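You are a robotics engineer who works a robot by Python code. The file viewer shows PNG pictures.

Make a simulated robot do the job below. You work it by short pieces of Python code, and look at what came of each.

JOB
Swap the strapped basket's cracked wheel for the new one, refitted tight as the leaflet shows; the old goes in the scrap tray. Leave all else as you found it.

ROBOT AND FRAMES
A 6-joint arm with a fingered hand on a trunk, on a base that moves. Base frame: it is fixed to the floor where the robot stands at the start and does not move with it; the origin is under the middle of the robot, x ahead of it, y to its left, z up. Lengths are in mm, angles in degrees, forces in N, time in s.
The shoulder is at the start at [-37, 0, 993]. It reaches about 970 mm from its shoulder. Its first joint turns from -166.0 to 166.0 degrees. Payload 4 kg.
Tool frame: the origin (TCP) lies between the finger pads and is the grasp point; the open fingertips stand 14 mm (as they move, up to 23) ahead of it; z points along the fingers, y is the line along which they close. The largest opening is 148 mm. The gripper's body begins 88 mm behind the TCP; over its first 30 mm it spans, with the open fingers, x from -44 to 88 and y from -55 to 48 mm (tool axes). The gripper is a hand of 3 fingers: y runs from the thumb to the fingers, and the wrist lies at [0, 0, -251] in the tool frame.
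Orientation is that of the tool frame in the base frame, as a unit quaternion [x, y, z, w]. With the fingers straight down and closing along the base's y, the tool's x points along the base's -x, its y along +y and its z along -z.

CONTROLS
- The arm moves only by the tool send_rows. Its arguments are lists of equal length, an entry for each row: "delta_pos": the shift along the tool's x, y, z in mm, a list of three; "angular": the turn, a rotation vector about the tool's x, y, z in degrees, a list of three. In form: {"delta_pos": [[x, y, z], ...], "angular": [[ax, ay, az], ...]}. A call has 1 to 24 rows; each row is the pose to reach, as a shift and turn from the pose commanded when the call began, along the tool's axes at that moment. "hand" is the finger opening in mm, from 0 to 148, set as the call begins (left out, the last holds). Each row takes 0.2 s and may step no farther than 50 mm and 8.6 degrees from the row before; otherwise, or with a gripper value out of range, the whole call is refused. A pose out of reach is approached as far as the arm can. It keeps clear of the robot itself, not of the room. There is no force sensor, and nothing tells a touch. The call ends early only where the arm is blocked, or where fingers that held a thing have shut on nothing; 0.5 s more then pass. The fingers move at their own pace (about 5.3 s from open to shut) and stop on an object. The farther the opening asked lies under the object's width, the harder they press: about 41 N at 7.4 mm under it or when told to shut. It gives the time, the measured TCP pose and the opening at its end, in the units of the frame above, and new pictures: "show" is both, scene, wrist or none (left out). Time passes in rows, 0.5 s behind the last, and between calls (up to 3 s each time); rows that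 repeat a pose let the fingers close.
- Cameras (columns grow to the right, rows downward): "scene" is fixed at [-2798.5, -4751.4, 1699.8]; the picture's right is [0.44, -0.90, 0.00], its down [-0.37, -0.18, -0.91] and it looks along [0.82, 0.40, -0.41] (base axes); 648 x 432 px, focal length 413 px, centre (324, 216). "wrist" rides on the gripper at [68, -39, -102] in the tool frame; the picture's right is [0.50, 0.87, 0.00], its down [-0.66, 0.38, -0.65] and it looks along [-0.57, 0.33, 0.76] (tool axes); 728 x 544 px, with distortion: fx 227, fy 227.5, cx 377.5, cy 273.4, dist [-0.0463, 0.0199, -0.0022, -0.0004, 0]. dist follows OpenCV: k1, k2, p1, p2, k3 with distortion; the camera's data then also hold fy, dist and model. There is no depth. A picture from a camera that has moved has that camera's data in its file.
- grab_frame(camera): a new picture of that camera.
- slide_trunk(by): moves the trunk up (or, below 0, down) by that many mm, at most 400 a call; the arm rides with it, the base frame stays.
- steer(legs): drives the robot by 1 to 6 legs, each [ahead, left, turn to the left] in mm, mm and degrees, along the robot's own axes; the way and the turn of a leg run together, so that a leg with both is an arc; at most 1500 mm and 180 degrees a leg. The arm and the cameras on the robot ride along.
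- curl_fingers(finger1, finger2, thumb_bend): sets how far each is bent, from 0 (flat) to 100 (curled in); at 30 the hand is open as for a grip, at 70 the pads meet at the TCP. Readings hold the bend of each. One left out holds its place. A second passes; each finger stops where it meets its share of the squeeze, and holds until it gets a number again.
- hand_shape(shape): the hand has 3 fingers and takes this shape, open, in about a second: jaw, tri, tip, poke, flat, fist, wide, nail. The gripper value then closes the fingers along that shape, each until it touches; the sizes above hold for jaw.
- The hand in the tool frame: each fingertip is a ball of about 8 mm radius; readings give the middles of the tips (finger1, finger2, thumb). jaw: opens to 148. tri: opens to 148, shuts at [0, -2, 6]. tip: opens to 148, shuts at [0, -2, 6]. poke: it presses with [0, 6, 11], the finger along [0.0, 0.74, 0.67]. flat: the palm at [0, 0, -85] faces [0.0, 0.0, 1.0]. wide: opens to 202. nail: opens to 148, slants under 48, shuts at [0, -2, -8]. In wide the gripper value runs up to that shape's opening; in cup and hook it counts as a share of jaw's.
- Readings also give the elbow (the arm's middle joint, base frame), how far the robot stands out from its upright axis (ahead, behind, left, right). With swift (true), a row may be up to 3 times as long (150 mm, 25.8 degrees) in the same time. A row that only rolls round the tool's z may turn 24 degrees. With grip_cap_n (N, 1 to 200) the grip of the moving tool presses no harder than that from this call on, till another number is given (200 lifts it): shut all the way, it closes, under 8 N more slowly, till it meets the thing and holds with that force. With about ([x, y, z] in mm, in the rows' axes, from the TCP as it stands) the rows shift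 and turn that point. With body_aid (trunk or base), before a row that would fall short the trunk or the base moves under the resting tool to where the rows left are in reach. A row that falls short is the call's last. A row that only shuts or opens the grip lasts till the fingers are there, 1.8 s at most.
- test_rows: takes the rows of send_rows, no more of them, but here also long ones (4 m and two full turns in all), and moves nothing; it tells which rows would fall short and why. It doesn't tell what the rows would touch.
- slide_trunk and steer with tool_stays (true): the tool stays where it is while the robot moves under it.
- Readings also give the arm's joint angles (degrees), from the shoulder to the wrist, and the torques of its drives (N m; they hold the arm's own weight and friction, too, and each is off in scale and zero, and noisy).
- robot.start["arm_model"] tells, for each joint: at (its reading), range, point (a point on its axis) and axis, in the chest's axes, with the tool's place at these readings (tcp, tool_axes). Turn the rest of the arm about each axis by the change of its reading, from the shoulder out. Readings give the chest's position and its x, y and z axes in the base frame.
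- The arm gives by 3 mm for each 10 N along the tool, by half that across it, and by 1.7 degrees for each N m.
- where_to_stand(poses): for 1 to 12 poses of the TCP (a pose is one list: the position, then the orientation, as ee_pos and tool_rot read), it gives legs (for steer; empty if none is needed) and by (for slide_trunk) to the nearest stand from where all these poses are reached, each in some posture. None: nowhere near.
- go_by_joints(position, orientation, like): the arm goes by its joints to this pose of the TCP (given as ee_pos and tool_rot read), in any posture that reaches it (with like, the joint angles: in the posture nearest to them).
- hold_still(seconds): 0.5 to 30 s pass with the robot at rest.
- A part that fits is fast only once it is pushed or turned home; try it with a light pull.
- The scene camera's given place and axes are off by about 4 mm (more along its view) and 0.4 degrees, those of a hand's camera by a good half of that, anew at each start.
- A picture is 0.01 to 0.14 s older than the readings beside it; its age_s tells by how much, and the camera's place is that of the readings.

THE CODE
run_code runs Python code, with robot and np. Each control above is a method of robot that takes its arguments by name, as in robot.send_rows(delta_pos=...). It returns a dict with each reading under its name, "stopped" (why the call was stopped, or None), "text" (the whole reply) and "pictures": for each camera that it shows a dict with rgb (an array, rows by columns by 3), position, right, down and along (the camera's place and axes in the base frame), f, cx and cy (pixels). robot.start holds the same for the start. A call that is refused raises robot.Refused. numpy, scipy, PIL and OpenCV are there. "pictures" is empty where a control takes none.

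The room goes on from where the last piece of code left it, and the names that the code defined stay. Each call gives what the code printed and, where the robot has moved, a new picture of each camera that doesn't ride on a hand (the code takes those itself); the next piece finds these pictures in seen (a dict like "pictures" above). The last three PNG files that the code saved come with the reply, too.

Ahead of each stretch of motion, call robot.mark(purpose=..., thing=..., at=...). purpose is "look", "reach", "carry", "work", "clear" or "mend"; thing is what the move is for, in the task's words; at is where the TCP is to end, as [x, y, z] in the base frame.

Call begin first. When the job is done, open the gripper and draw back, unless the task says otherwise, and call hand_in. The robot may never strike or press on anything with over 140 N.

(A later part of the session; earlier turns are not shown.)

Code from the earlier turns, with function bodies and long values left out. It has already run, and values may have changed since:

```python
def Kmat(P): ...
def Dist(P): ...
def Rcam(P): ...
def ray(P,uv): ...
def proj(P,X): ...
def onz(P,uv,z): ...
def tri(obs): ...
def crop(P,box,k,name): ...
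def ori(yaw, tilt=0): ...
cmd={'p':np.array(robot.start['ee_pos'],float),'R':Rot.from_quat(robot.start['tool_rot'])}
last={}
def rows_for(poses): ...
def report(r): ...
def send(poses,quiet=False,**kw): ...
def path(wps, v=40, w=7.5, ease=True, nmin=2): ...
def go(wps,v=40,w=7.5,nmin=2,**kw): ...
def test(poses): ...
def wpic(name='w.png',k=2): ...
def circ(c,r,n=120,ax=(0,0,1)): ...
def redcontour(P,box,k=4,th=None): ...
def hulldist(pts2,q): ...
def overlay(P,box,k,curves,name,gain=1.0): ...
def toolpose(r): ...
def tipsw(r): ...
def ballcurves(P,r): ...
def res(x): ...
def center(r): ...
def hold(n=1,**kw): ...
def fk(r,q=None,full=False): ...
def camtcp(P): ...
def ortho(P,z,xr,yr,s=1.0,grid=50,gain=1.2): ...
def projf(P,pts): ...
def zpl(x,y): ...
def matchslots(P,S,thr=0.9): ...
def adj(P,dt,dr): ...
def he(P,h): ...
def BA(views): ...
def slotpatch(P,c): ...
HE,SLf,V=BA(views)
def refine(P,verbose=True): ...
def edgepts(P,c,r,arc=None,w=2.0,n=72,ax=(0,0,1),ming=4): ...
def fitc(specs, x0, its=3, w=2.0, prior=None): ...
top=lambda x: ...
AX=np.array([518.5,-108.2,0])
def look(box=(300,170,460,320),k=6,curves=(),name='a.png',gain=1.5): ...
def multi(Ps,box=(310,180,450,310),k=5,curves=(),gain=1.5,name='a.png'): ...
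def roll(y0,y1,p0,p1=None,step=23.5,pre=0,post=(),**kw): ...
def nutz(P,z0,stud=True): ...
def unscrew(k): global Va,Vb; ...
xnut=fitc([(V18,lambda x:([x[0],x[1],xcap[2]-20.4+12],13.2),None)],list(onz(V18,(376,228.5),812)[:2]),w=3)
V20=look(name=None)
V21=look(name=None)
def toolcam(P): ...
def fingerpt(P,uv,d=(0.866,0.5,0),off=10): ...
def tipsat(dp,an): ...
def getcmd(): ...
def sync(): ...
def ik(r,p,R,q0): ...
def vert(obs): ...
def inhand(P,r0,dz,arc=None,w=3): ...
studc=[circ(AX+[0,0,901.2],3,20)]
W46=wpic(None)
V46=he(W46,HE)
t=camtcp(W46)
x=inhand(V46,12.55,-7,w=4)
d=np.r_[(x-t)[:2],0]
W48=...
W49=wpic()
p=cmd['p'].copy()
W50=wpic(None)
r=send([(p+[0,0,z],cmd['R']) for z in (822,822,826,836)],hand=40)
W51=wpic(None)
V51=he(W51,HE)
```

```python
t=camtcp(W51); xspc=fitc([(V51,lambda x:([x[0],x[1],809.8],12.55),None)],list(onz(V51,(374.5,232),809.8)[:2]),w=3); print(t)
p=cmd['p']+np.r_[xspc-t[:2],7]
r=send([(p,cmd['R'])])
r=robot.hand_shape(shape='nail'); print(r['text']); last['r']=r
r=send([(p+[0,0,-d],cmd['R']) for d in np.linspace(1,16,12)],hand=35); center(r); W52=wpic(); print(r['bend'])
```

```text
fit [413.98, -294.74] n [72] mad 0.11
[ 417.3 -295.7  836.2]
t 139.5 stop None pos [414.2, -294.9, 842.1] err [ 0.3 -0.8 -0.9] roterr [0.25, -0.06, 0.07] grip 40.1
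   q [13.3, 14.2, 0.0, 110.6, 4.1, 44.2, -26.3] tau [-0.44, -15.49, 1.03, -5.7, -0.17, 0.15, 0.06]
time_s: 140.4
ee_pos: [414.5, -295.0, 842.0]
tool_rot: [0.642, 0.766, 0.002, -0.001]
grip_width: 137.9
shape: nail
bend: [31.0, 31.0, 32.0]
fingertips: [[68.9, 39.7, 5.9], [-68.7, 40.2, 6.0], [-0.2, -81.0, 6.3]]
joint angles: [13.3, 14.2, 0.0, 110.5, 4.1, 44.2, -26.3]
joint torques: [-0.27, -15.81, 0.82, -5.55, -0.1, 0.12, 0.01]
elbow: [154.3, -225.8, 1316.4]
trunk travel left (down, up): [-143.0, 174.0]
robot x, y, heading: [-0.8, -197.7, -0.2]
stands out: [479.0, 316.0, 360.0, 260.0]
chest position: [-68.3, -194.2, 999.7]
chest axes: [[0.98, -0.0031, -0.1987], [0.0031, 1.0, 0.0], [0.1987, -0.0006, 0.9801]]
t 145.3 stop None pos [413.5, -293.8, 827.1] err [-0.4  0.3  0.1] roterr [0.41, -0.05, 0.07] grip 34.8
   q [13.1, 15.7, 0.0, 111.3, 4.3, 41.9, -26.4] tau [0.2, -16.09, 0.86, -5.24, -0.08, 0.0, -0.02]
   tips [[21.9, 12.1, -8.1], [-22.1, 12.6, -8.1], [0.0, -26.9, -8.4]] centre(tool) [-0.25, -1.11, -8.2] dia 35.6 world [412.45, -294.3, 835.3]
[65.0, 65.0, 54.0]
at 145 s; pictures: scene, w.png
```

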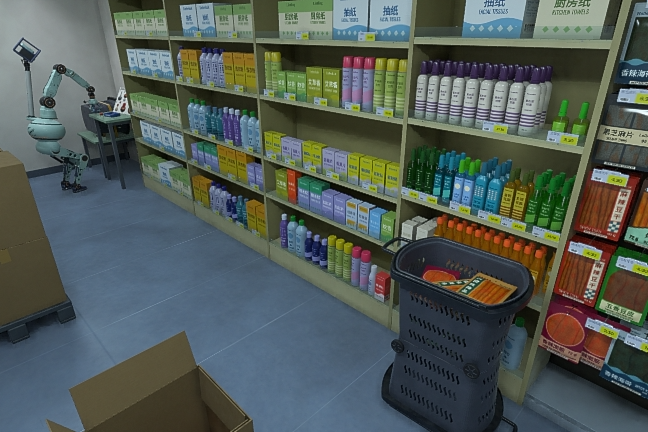

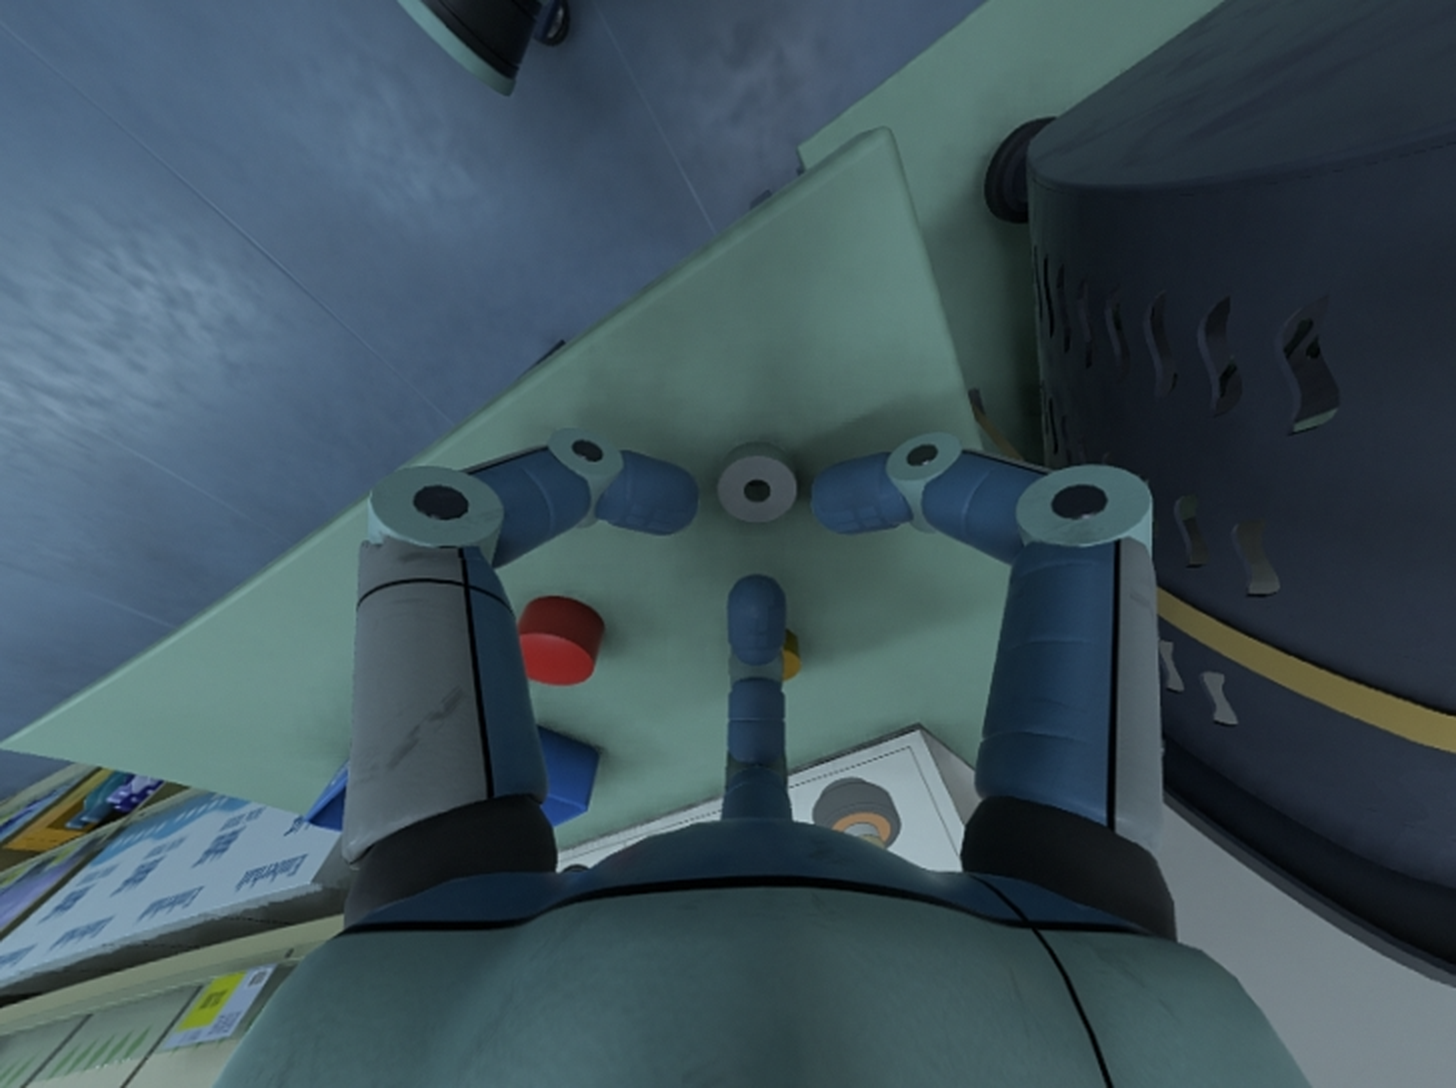

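```python
V52=he(W52,HE);t=camtcp(W52); xspc=fitc([(V52,lambda x:([x[0],x[1],809.8],12.55),None)],xspc,w=3); print(t)
p=cmd['p']+np.r_[xspc-t[:2],0]-cmd['R'].apply([0,-1.2,0]); p[2]=0
robot.mark(purpose='reach',thing='spacer',at=(p+[0,0,802]).tolist())
r=send([(p+[0,0,z],cmd['R']) for z in (821,812,806,803,802)]); center(r); W53=wpic(None); V53=he(W53,HE); t=camtcp(W53); print(t)
x=inhand(V53,12.55,7,w=4); multi([W53],box=(300,200,460,340),k=7)
```

```text
fit [415.04, -295.27] n [72] mad 0.18
[ 413.8 -294.5  827.7]
t 146.7 stop None pos [416.6, -294.6, 802.1] err [0.3 0.1 0.1] roterr [0.41, -0.05, 0.07] grip 34.8
   q [13.0, 18.8, 0.0, 111.5, 4.5, 38.6, -26.7] tau [0.16, -16.47, 0.83, -4.67, -0.02, 0.02, -0.03]
   tips [[21.9, 12.1, -8.1], [-22.1, 12.6, -8.1], [0.0, -26.9, -8.4]] centre(tool) [-0.25, -1.11, -8.2] dia 35.6 world [415.55, -295.1, 810.3]
[ 415.6 -294.1  802.4]
   fit [414.29, -293.92, 809.8] n [72] mad 0.11
   part-tcp [-1.35, 0.13, 7.37] part-axle [-104.21, -185.72]
at 147 s; pictures: scene, a.png
```

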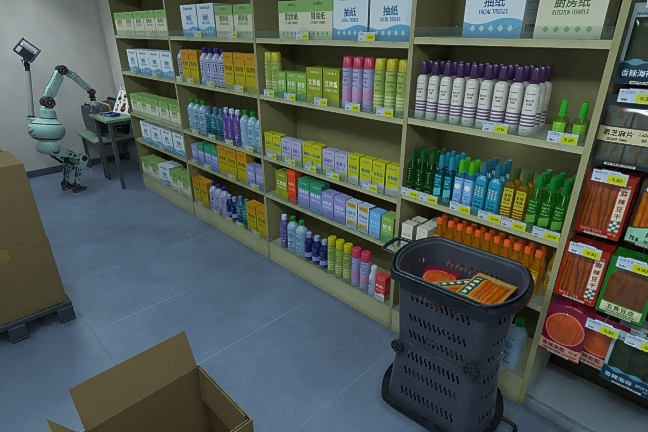

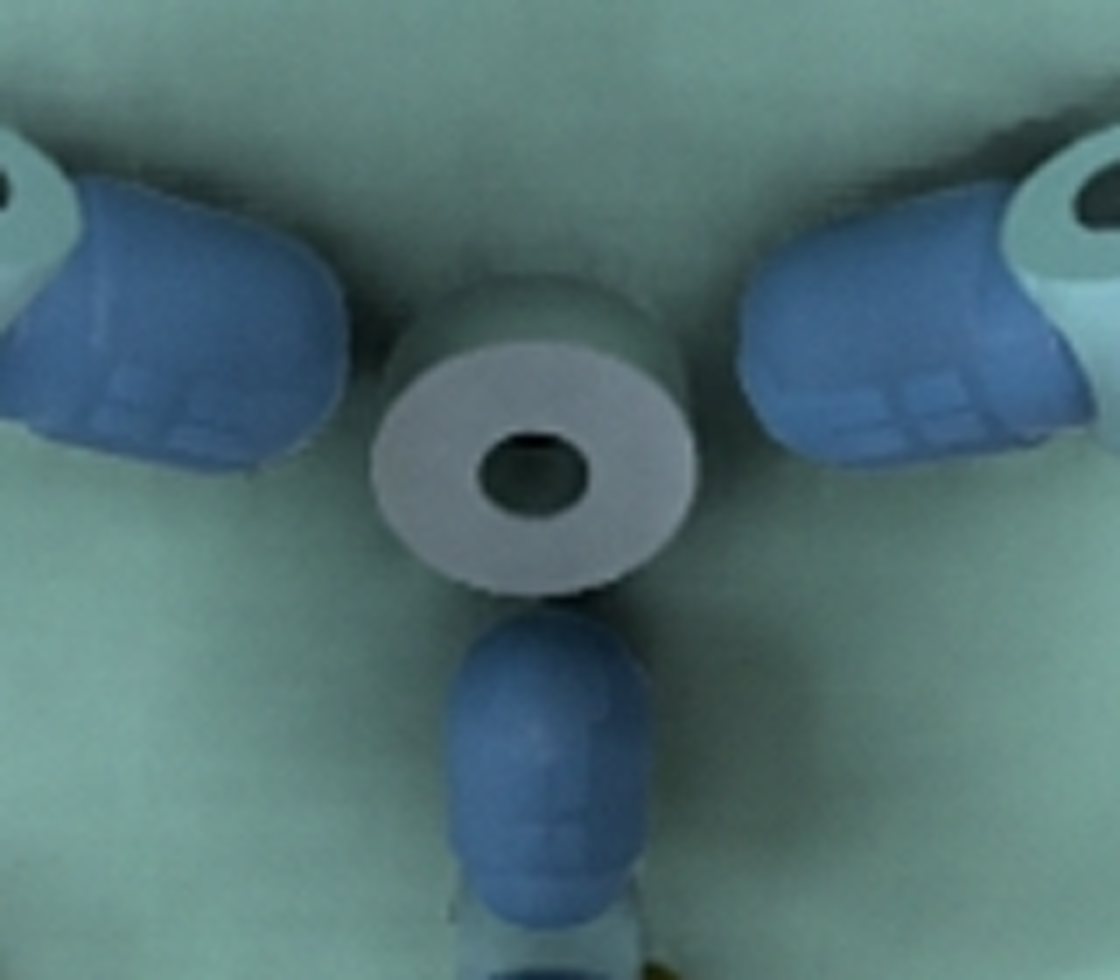

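```python
r=send([(p+[0,0,800.2],cmd['R'])]); center(r); W54=wpic(None); x=inhand(he(W54,HE),12.55,8,w=4)
r=hold(3,hand=0,grip_cap_n=5); center(r); W55=wpic(None); x=inhand(he(W55,HE),12.55,8,[(0,35),(95,155)])
multi([W54,W55],box=(310,200,450,340),k=6)
```

```text
t 147.2 stop None pos [417.7, -295.3, 800.7] err [ 1.4 -0.6  0.5] roterr [0.41, -0.05, 0.07] grip 34.8
   q [13.0, 19.0, 0.0, 111.4, 4.5, 38.6, -26.6] tau [-0.46, -16.43, 0.74, -5.19, -0.12, 0.0, 0.05]
   tips [[21.9, 12.1, -8.1], [-22.1, 12.6, -8.1], [0.0, -26.9, -8.4]] centre(tool) [-0.25, -1.11, -8.2] dia 35.6 world [416.65, -295.8, 808.9]
   fit [413.62, -295.34, 808.66] n [72] mad 0.1
   part-tcp [-2.09, -0.27, 8.47] part-axle [-104.88, -187.14]
t 148.8 stop None pos [417.0, -293.8, 799.9] err [ 0.7  0.9 -0.3] roterr [0.41, -0.05, 0.07] grip 21.6
   q [12.9, 19.0, 0.0, 111.4, 4.5, 38.5, -26.6] tau [-0.13, -16.87, 1.13, -4.94, -0.11, 0.08, 0.04]
   tips [[15.9, 7.6, -7.7], [-15.2, 7.4, -8.1], [0.5, -20.2, -9.0]] centre(tool) [0.41, -1.99, -8.27] dia 20.4 world [414.97, -293.8, 808.17]
   fit [414.79, -295.87, 809.85] n [38] mad 0.11
   part-tcp [-1.56, -0.62, 9.22] part-axle [-103.71, -187.67]
at 149 s; pictures: scene, a.png
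```

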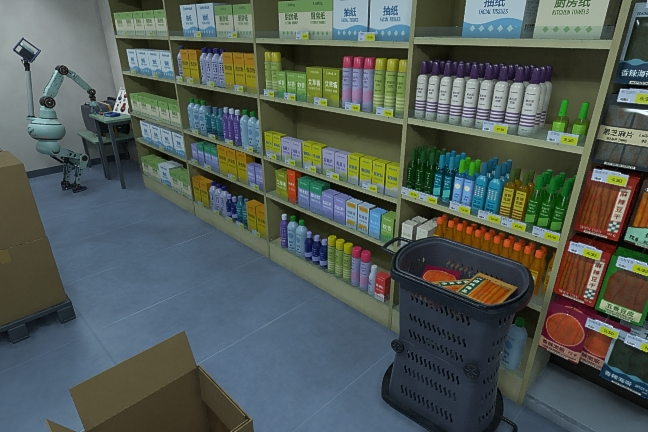

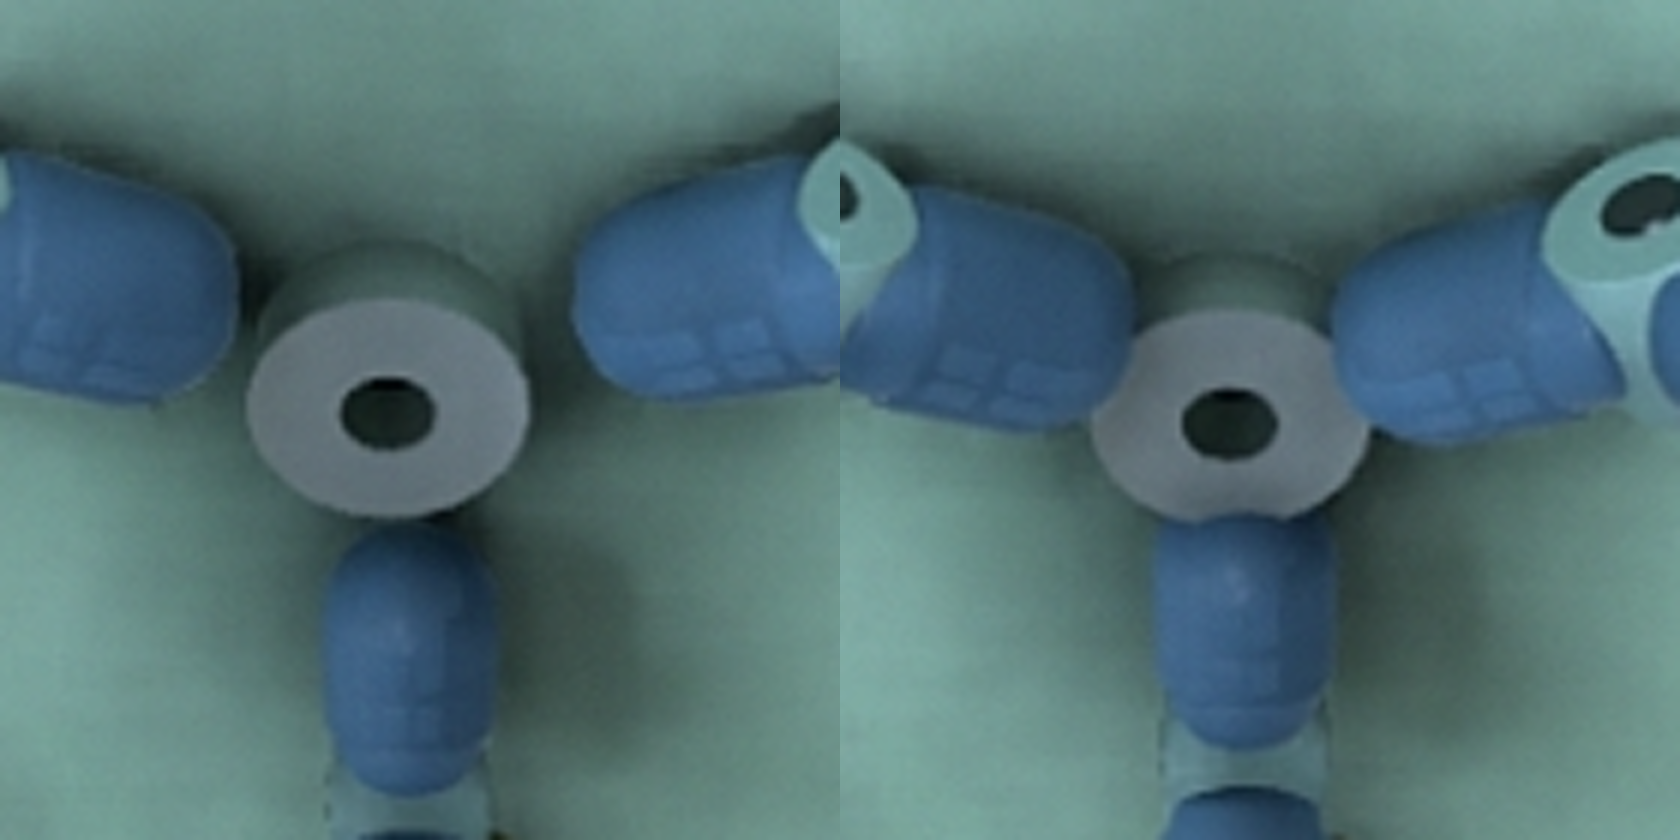

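```python
robot.mark(purpose='carry',thing='spacer',at=[518.5,-108.3,872])
r=send([(p+[0,0,z],cmd['R']) for z in (804,811,818)]); center(r); W56=wpic(None); x=inhand(he(W56,HE),12.55,9,[(0,35),(95,155)])
multi([W55,W56],box=(310,200,450,340),k=6)
```

```text
t 149.8 stop None pos [415.7, -294.2, 817.5] err [-0.6  0.5 -0.5] roterr [0.34, -0.13, 0.07] grip 21.6
   q [13.1, 16.9, 0.0, 111.1, 4.3, 40.9, -26.5] tau [-0.13, -15.5, 0.9, -5.46, -0.13, 0.15, 0.03]
   tips [[15.9, 7.6, -7.7], [-15.2, 7.4, -8.1], [0.1, -20.6, -8.7]] centre(tool) [0.41, -2.25, -8.17] dia 20.7 world [413.39, -294.23, 825.66]
   fit [413.34, -295.95, 828.66] n [27] mad 0.19
   part-tcp [-2.01, -0.35, 9.69] part-axle [-105.16, -187.75]
at 150 s; pictures: scene, a.png
```

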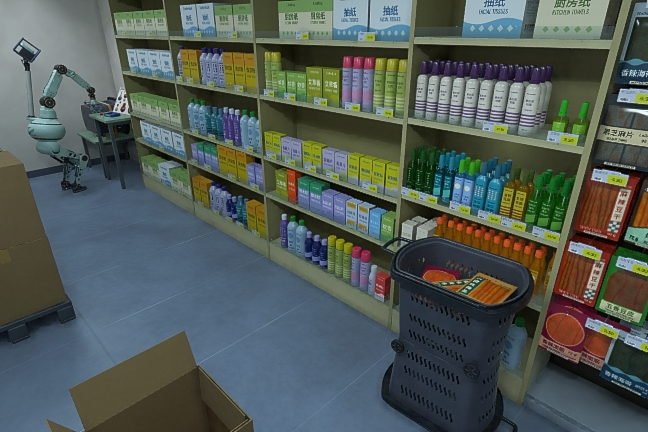

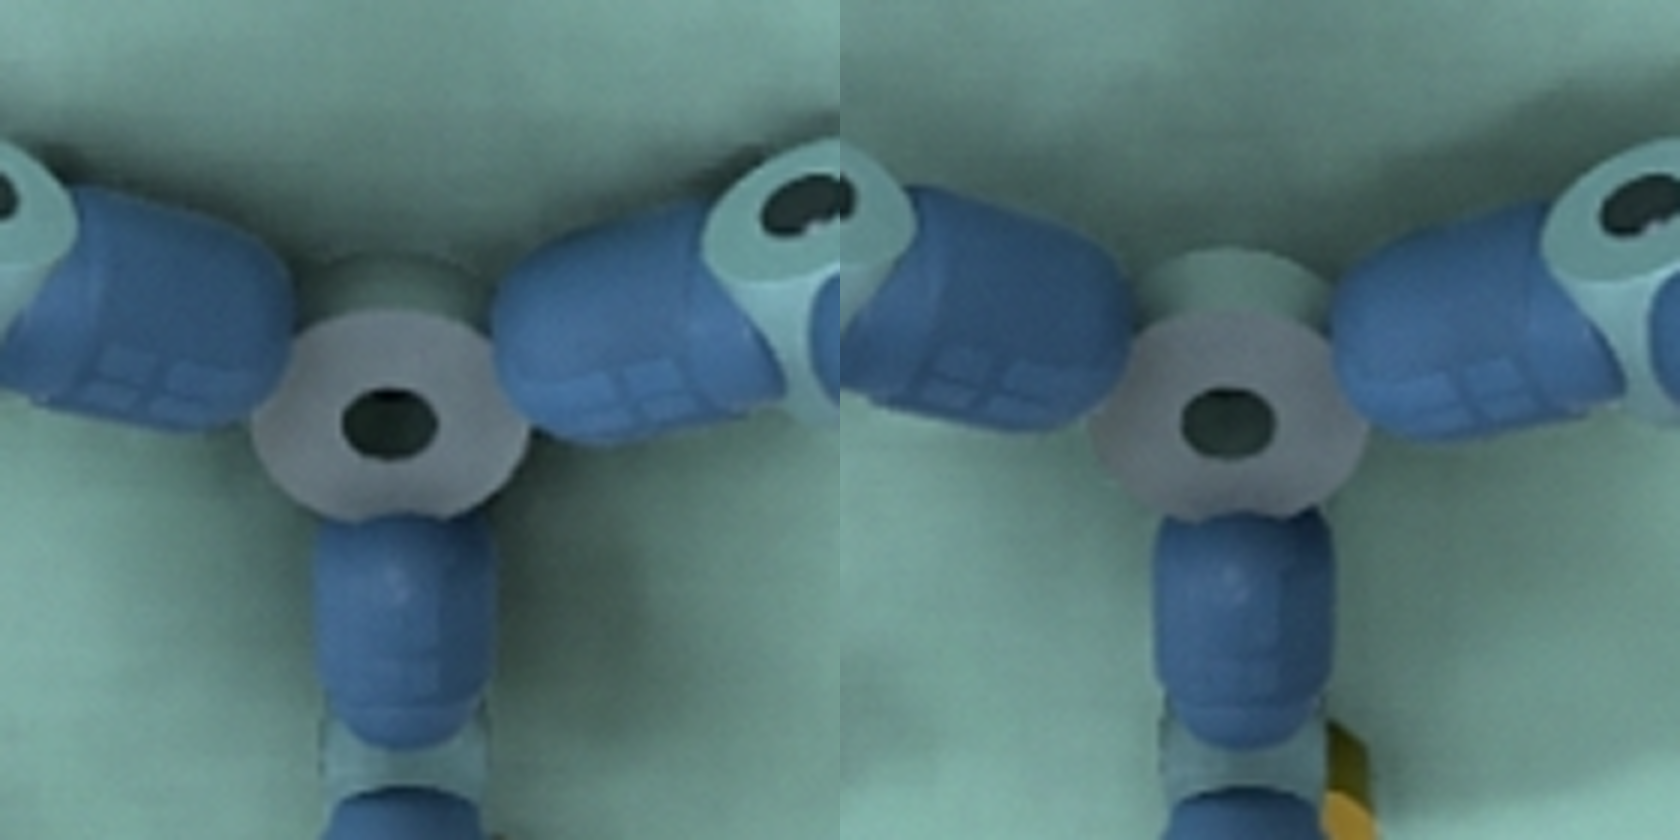

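```python
OFFs=ori(-65).apply([0.1,-1.95,0]); p=AX-OFFs+[0.5,0.3,0]
r=go([([422,-283,865],ori(-79)),([495,-150,925],ori(-68)),(p+[0,-1,918],ori(-65)),(p+[0,0,906],ori(-65))],v=28); V57=look(name=None); center(r)
arcS=[(0,35),(95,155)]
x=inhand(V57,12.55,9,arcS); print('by tips',V57['tcp']+OFFs-AX)
inhand(V20,12.55,-5.5,[(0,150)]); inhand(V21,12.55,-5,[(0,35),(100,150)])
multi([V57],box=(310,170,450,340),k=6,curves=studc+[circ(x,12.55)])
```

```text
t 152.7 stop None pos [520.9, -107.1, 905.9] err [ 0.1  0.1 -0.1] roterr [0.1, -0.06, -0.09] grip 22.1
   q [-9.7, 22.6, 0.0, 83.7, -2.1, 62.3, -14.4] tau [-0.97, -19.31, 0.92, -6.47, -0.02, 0.01, -0.06]
   slots 6 tcp [520.18, -108.25, 906.69] raw [ 520.5 -108.9  906.2]
   tips [[14.7, 7.8, -9.0], [-14.4, 8.0, -8.7], [0.1, -20.6, -8.7]] centre(tool) [0.08, -2.64, -8.8] dia 19.9 world [518.47, -108.15, 914.7]
   fit [518.24, -108.97, 916.49] n [38] mad 0.11
   part-tcp [-1.94, -0.72, 9.79] part-axle [-0.26, -0.77]
by tips [ -0.1  -0.8 906.7]
   fit [519.16, -108.18, 880.43] n [60] mad 0.11
   part-tcp [1.08, 0.78, -6.24] part-axle [0.66, 0.02]
   fit [519.1, -108.29, 881.69] n [34] mad 0.11
   part-tcp [-0.23, 1.51, -4.33] part-axle [0.6, -0.09]
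at 153 s; pictures: scene, a.png
```

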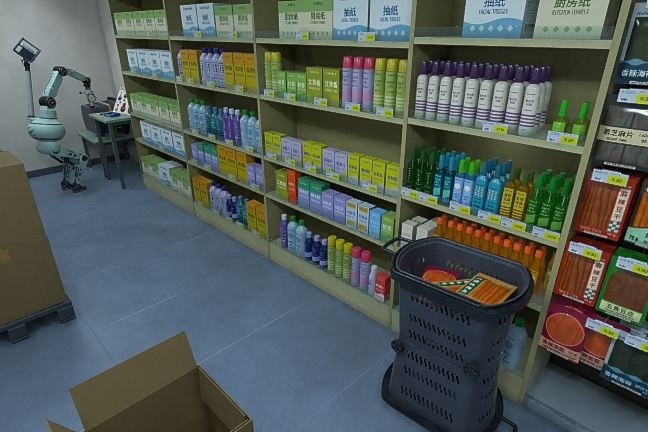

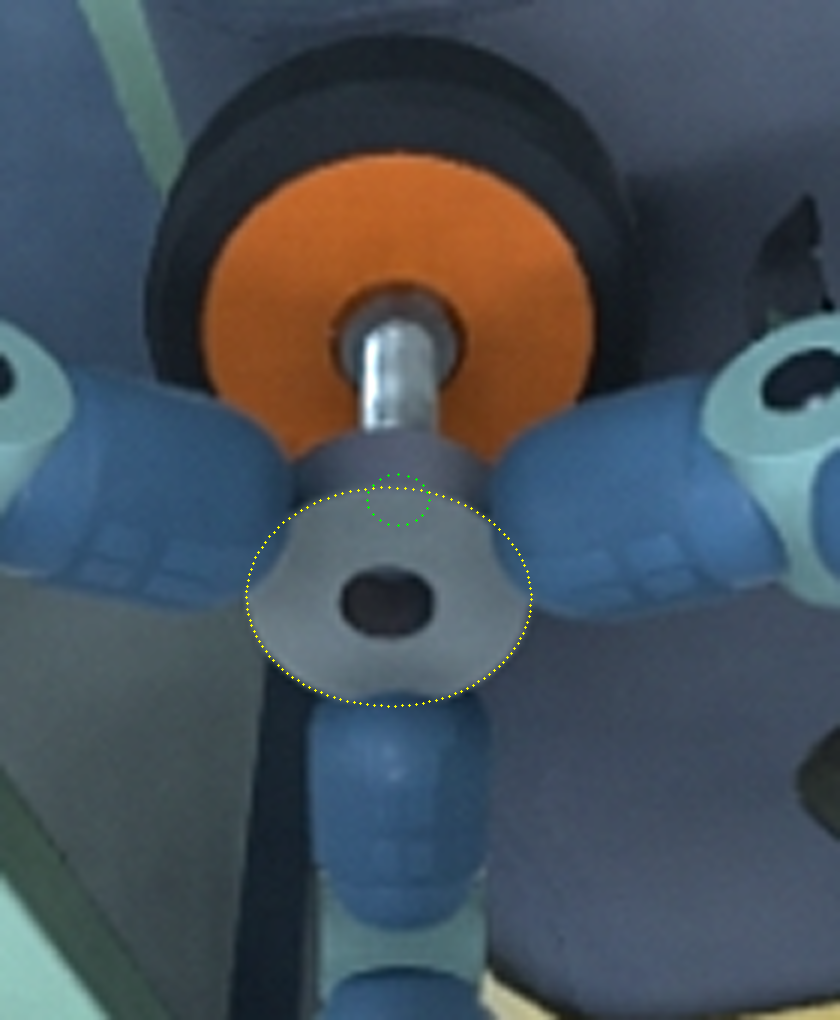

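```python
p=p+[0.45,0.75,0]
r=send([(p+[0,0,z],cmd['R']) for z in (903.5,901)]); V58=look(name=None); x=inhand(V58,12.55,9.5,arcS)
e=x[:2]-AX[:2]
if np.linalg.norm(e)<1.5:
    p[:2]-=0.8*e
    r=send([(p+[0,0,z],cmd['R']) for z in (900,898,895.5,893)]); V59=look(name=None); x=inhand(V59,12.55,9.5,arcS); center(r)
    multi([V58,V59],box=(310,170,450,340),k=6,curves=studc)
```

```text
t 153.4 stop None pos [521.5, -105.7, 900.8] err [ 0.2  0.7 -0.2] roterr [0.1, -0.06, -0.25] grip 22.1
   q [-9.8, 23.0, 0.0, 83.9, -2.1, 61.7, -14.3] tau [-1.17, -19.95, 1.02, -6.41, -0.15, 0.02, 0.01]
   slots 7 tcp [520.71, -106.95, 901.08] raw [ 520.5 -107.   901.2]
   fit [518.92, -107.78, 910.69] n [38] mad 0.13
   part-tcp [-1.79, -0.84, 9.61] part-axle [0.42, 0.42]
t 154.5 stop None pos [520.8, -107.9, 894.4] err [-0.1 -1.1  1.4] roterr [0.04, -0.16, -0.09] grip 22.0
   q [-9.7, 23.3, 0.0, 84.5, -2.1, 60.7, -14.4] tau [-1.21, -19.9, 1.08, -6.32, -0.11, 0.02, 0.0]
   slots 6 tcp [520.38, -107.89, 894.57] raw [ 520.1 -107.3  895.1]
   fit [518.46, -108.64, 904.29] n [38] mad 0.12
   part-tcp [-1.93, -0.75, 9.73] part-axle [-0.04, -0.44]
   tips [[14.8, 8.3, -8.2], [-14.4, 8.0, -8.7], [0.1, -20.6, -8.7]] centre(tool) [0.31, -2.52, -8.53] dia 20.2 world [518.36, -108.68, 902.93]
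at 155 s; pictures: scene, a.png
```

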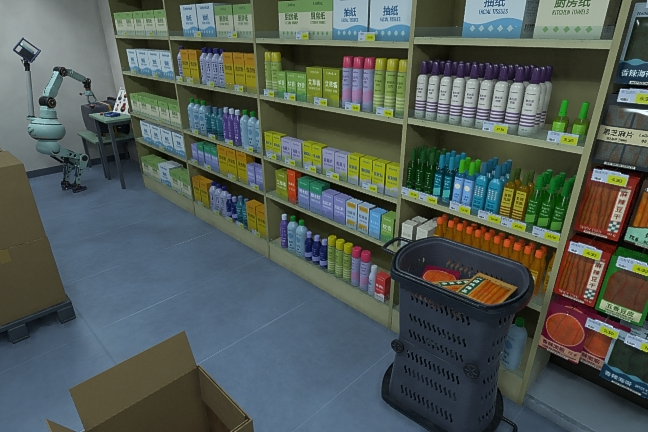

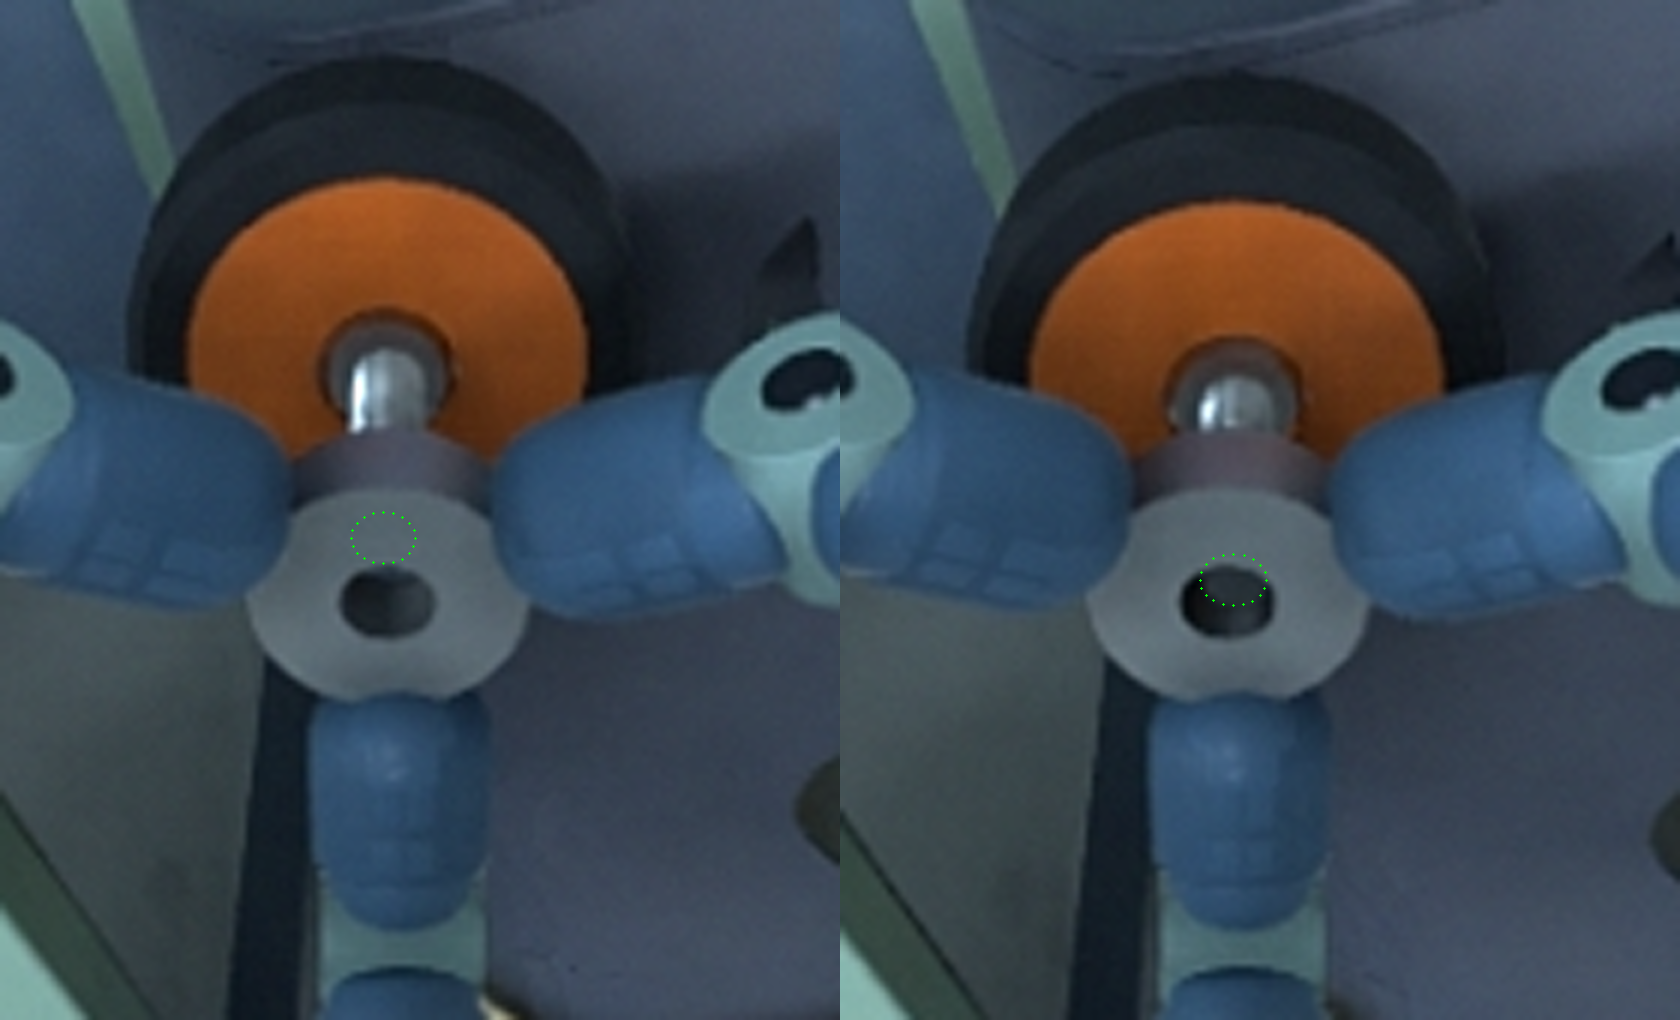

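```python
p=p+[0.1,0.35,0]
r=send([(p+[0,0,z],cmd['R']) for z in (890,885,880,875.5,872,870.3)]); V60=look(name=None); x=inhand(V60,12.55,9.5,arcS); center(r)
if x[2]<883:
    robot.mark(purpose='clear',thing='spacer',at=(p+[0,0,930]).tolist())
    r=send([(p+[0,0,z],cmd['R']) for z in (870.3,873,885,908,932)],hand=38,grip_cap_n=12); V61=look(name=None); center(r)
    fitc([(V61,lambda x:([x[0],x[1],871.5],22.0),[(0,60)]),(V61,top,[(0,140)])],[518.5,-108.3,881,12.55])
    multi([V60,V61],box=(310,170,450,340),k=6,curves=studc+[circ(AX+[0,0,881.2],12.55)])
else: multi([V60],box=(310,170,450,340),k=6,curves=studc)
```

```text
t 156.0 stop None pos [520.4, -108.1, 870.7] err [-0.6 -1.7  0.4] roterr [0.04, -0.16, -0.09] grip 21.4
   q [-9.6, 24.8, 0.0, 86.2, -2.1, 57.5, -14.4] tau [-0.91, -18.98, 1.1, -5.63, -0.3, 0.31, 0.04]
   slots 6 tcp [520.11, -107.95, 871.03] raw [ 520.1 -108.3  872.3]
   fit [518.55, -108.77, 880.7] n [38] mad 0.1
   part-tcp [-1.56, -0.82, 9.67] part-axle [0.05, -0.57]
   tips [[14.8, 8.3, -8.2], [-16.1, 7.6, -8.9], [0.3, -19.5, -9.5]] centre(tool) [-0.44, -1.43, -8.87] dia 20.2 world [519.26, -109.11, 879.56]
t 158.3 stop None pos [522.4, -108.8, 934.6] err [ 1.4 -2.4  2.6] roterr [0.04, -0.16, -0.09] grip 38.7
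   q [-9.8, 21.2, 0.0, 81.2, -2.0, 66.1, -14.5] tau [-1.07, -18.9, 0.89, -6.88, -0.11, 0.17, -0.02]
   slots 9 tcp [521.18, -108.32, 935.26] raw [ 520.7 -108.7  934.4]
   tips [[23.5, 14.3, -7.9], [-22.7, 14.5, -7.6], [-0.7, -27.2, -7.5]] centre(tool) [0.34, 0.0, -7.67] dia 38.4 world [522.24, -108.5, 942.27]
   fit [518.09, -108.5, 881.82, 12.49] n [24, 56] mad 0.19
at 158 s; pictures: scene, a.png
```

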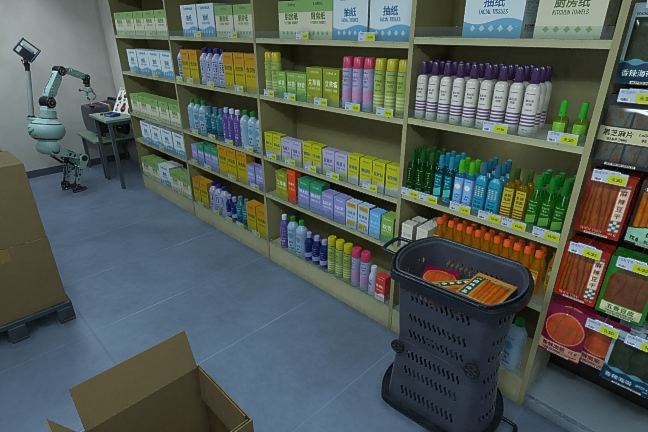

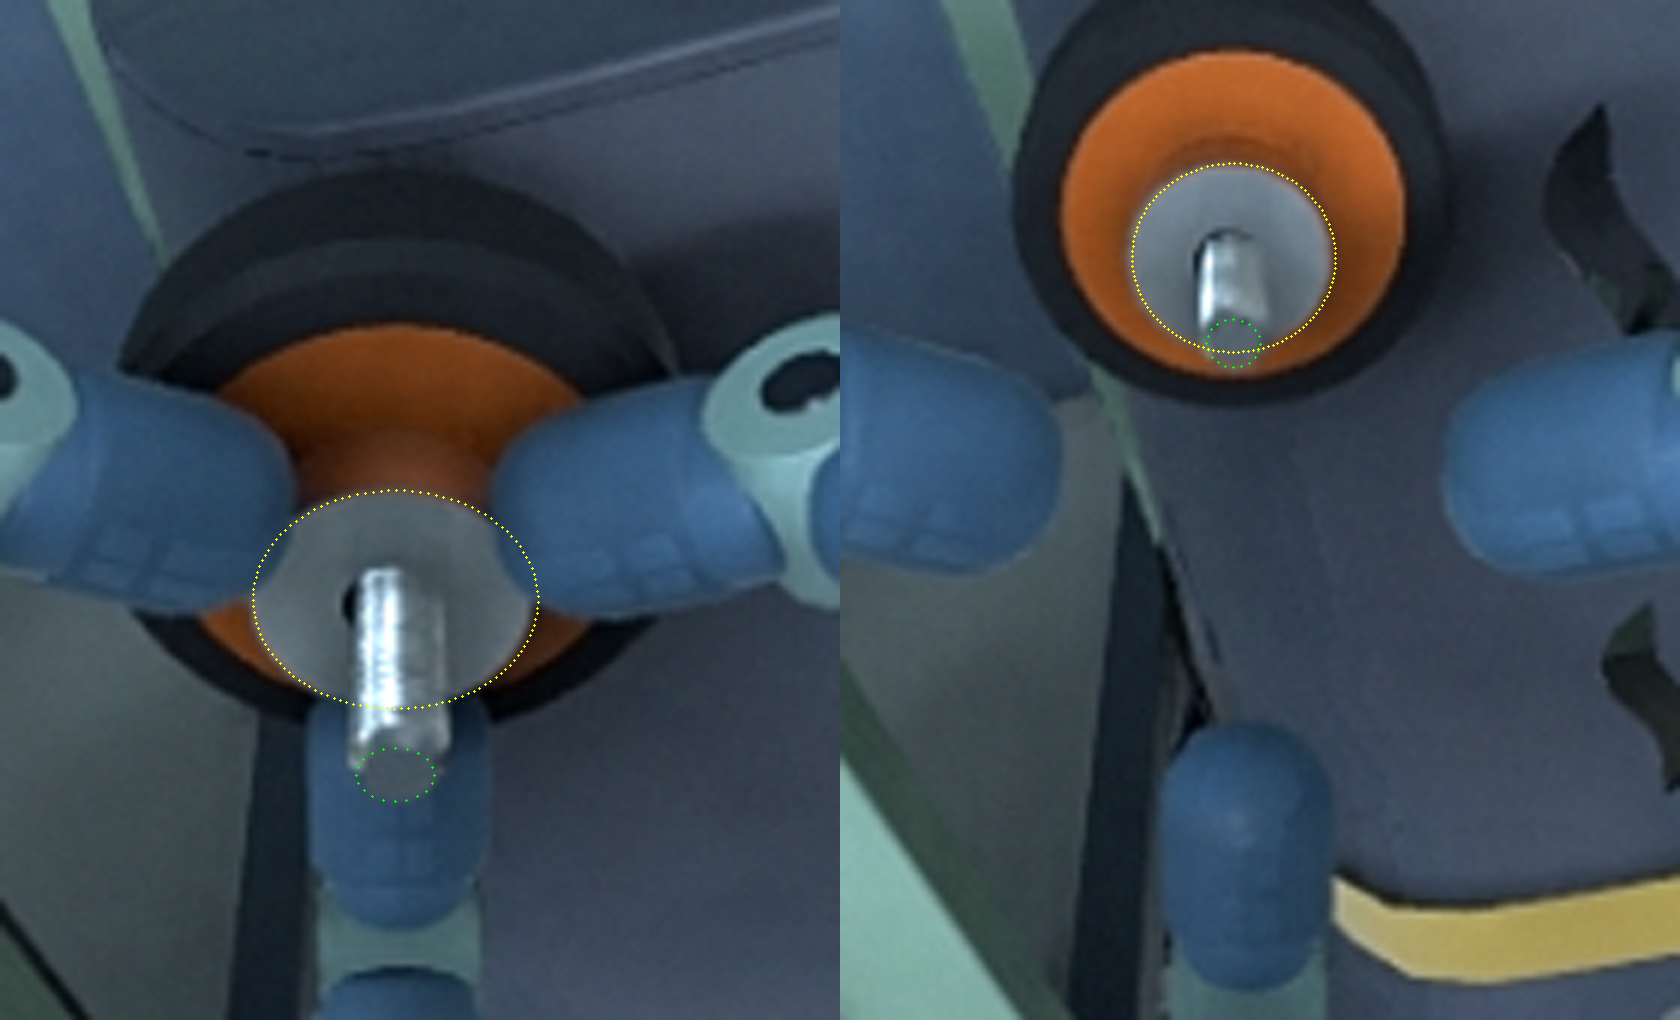

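```python
robot.mark(purpose='reach',thing='axle nut',at=[476.5,-359.4,815])
r=robot.hand_shape(shape='jaw')
r=go([([505,-190,935],ori(-40)),([477,-345,875],ori(5)),([476.8,-358.7,835],ori(10))],v=22,w=6,hand=38); center(r); W62=wpic(None); V62=he(W62,HE); t=camtcp(W62); print(t)
xnut=fitc([(V62,lambda x:([x[0],x[1],813.2],13.2),None)],xnut,w=4,its=4)
multi([V62],box=(310,170,450,340),k=6,curves=[circ([*xnut,813.2],13.2)])
```

```text
t 163.0 stop None pos [477.3, -358.4, 835.9] err [0.5 0.3 0.9] roterr [0.09, 0.24, -0.36] grip 38.5
   q [18.6, 24.7, 0.0, 93.6, 4.6, 51.1, -121.0] tau [0.26, -19.67, 0.67, -5.57, -0.16, -0.02, 0.05]
   tips [[22.7, 13.2, 5.7], [-23.0, 12.8, 5.6], [0.0, -26.3, 6.0]] centre(tool) [-0.04, -0.01, 5.77] dia 36.6 world [477.31, -358.39, 830.13]
[ 475.6 -360.3  837.5]
   fit [476.65, -359.99] n [67] mad 0.2
at 163 s; pictures: scene, a.png
```

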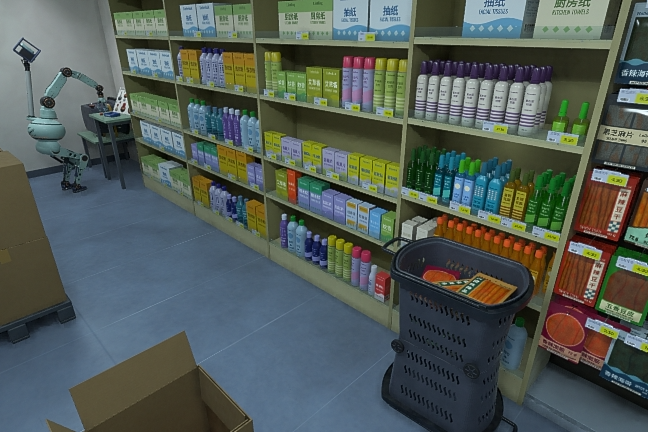

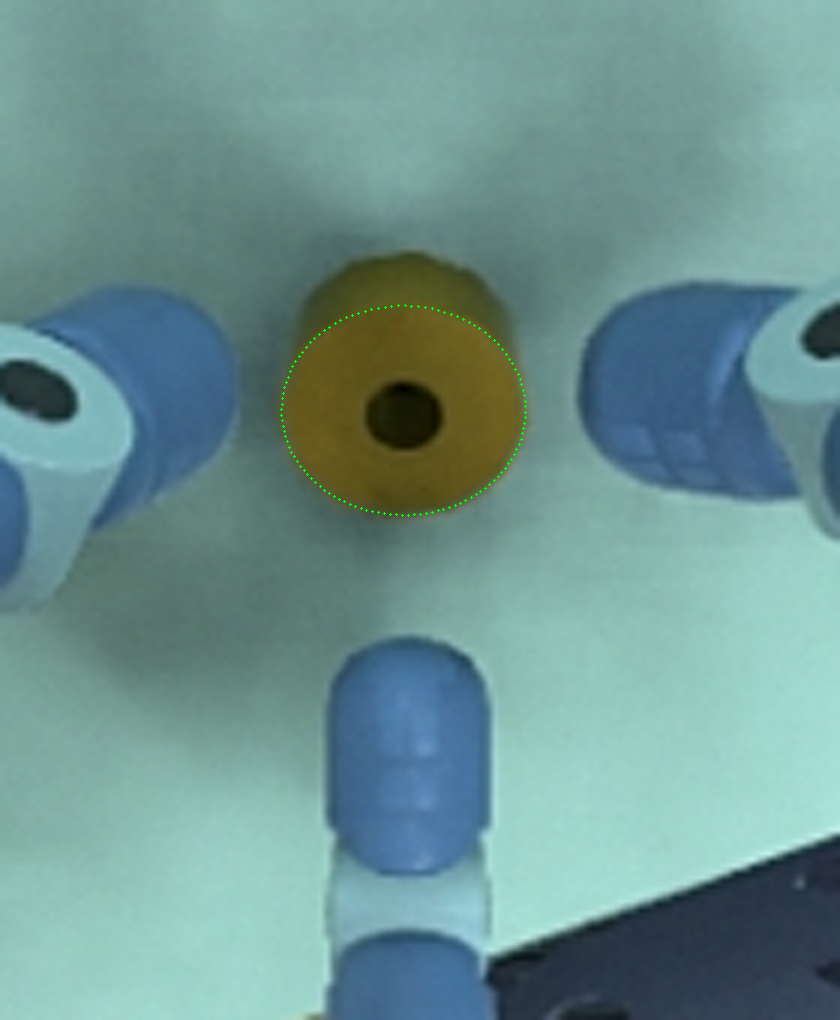

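```python
p=cmd['p']+[0.6,0.2,0];p[2]=0
r=send([(p+[0,0,z],cmd['R']) for z in (829,821,817,815)],hand=34); W63=wpic(None); V63=he(W63,HE); t=camtcp(W63); print(t)
x=inhand(V63,13.2,-3,w=4); d=np.r_[(x-t)[:2],0]
arcN=[(0,35),(95,165)]
if np.linalg.norm(d)<3:
    p=cmd['p']+d*0.9; p[2]=cmd['p'][2]+np.clip((x[2]-t[2])+1.0,-3,1); print(p)
    r=send([(p+[0,0,1],cmd['R'])]+[(p,cmd['R'])]*2,hand=0,grip_cap_n=12); center(r); W64=wpic(None); inhand(he(W64,HE),13.2,-1.5,arcN)
    robot.mark(purpose='carry',thing='axle nut',at=[518.5,-108.3,899])
    r=send([(p+[0,0,d],cmd['R']) for d in (4,11,18)]); center(r); W65=wpic(None); inhand(he(W65,HE),13.2,-1.5,arcN)
    multi([W63,W64,W65],box=(320,190,440,315),k=5)
```

```text
t 164.1 stop None pos [477.9, -359.8, 816.2] err [ 0.5 -1.3  1.2] roterr [0.1, 0.12, 0.33] grip 33.5
   q [18.4, 26.6, 0.0, 94.2, 4.7, 48.6, -121.5] tau [0.27, -19.03, 1.02, -5.26, -0.03, 0.02, -0.02]
[ 476.8 -360.3  816.6]
   fit [476.22, -360.59, 814.13] n [68] mad 0.19
   part-tcp [-0.58, -0.27, -2.48] part-axle [-42.28, -252.39]
[ 476.9 -358.7  813.5]
t 165.8 stop None pos [476.6, -358.1, 814.1] err [-0.3  0.6  0.6] roterr [-0.01, 0.11, 0.33] grip 24.1
   q [18.4, 26.5, 0.0, 94.6, 4.6, 48.2, -121.5] tau [0.51, -17.31, 0.84, -5.13, -0.05, 0.09, -0.02]
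   tips [[16.2, 10.2, 4.9], [-15.8, 8.5, 5.2], [0.5, -18.0, 5.1]] centre(tool) [0.68, 0.37, 5.07] dia 20.7 world [475.86, -357.86, 809.03]
   fit [475.79, -358.99, 813.92] n [34] mad 0.11
   part-tcp [-0.22, 0.62, -1.6] part-axle [-42.71, -250.79]
t 167.0 stop None pos [476.0, -360.2, 832.5] err [-0.9 -1.5  1. ] roterr [0.1, 0.12, 0.33] grip 24.1
   q [18.5, 25.1, 0.0, 93.7, 4.6, 50.6, -121.5] tau [0.53, -19.39, 0.79, -6.18, -0.15, 0.11, 0.04]
   tips [[16.2, 10.2, 4.9], [-15.8, 8.5, 5.2], [0.5, -18.0, 5.1]] centre(tool) [0.68, 0.37, 5.07] dia 20.7 world [475.26, -359.95, 827.44]
   fit [475.82, -359.7, 831.29] n [36] mad 0.12
   part-tcp [-0.17, 0.76, -1.83] part-axle [-42.68, -251.5]
at 167 s; pictures: scene, a.png
```

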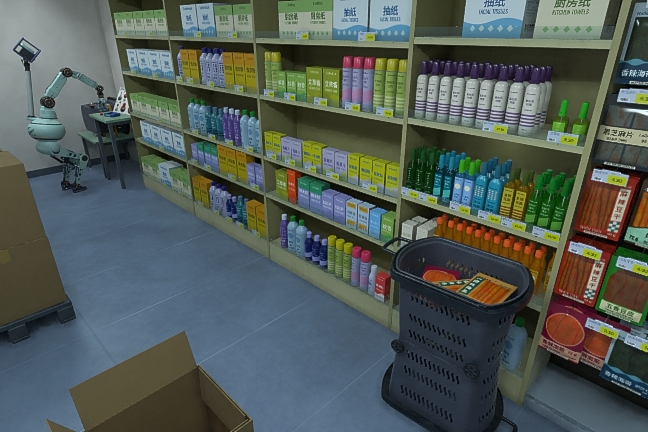

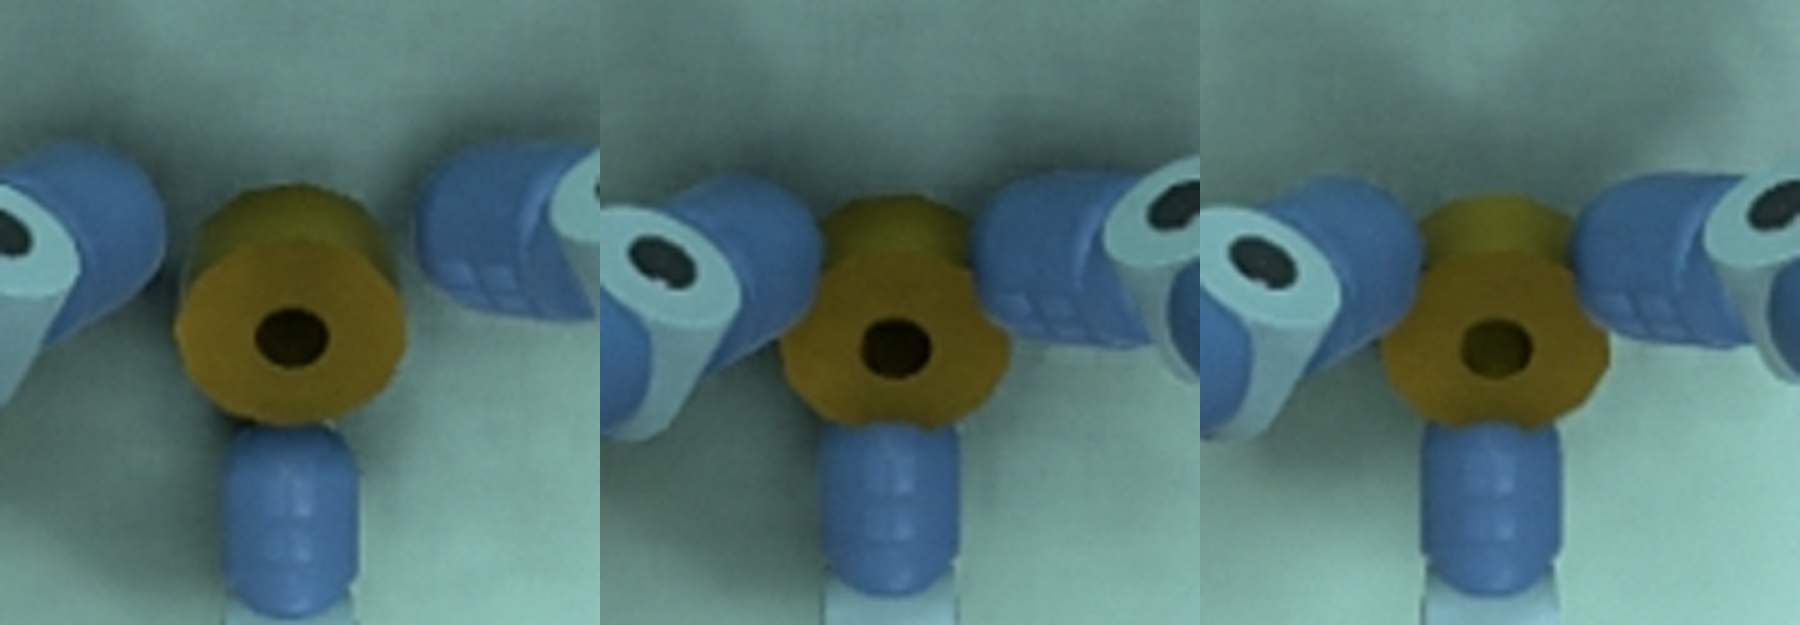

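```python
OFFn=ori(85).apply([0.3,0.55,0]); p=AX-OFFn+[0.6,0.9,0]
r=go([([480,-335,880],ori(22)),([508,-165,940],ori(72)),(p+[0,-1,932],ori(85)),(p+[0,0,920],ori(85))],v=32,w=7.5); V66=look(name=None); center(r)
x=inhand(V66,13.2,-1.7,arcN)
def wheelxy(P,arc=[(0,70)]): return fitc([(P,lambda x:([x[0],x[1],871.6],22.0),arc)],AX[:2],w=3)
wheelxy(V66); wheelxy(V61); wheelxy(V58)
multi([V66],box=(310,160,450,320),k=6,curves=studc+[circ(x,13.2)])
```

```text
t 170.2 stop None pos [518.5, -107.2, 921.4] err [-1.2 -0.2  1.4] roterr [-0.08, -0.08, 0.06] grip 24.1
   q [-10.0, 21.5, 0.0, 83.0, -2.3, 64.1, -164.5] tau [-1.14, -19.74, 0.95, -6.52, -0.06, -0.03, 0.04]
   slots 6 tcp [518.33, -107.94, 921.01] raw [ 516.8 -107.3  920.7]
   tips [[16.2, 10.2, 4.9], [-15.8, 8.5, 5.2], [0.5, -18.0, 5.1]] centre(tool) [0.68, 0.37, 5.07] dia 20.7 world [518.08, -107.85, 916.33]
   fit [517.59, -107.83, 919.16] n [41] mad 0.11
   part-tcp [-0.74, 0.11, -1.85] part-axle [-0.91, 0.37]
   fit [518.36, -108.4] n [28] mad 0.11
   fit [518.31, -108.14] n [28] mad 0.11
   fit [518.29, -107.96] n [28] mad 0.1
at 170 s; pictures: scene, a.png
```

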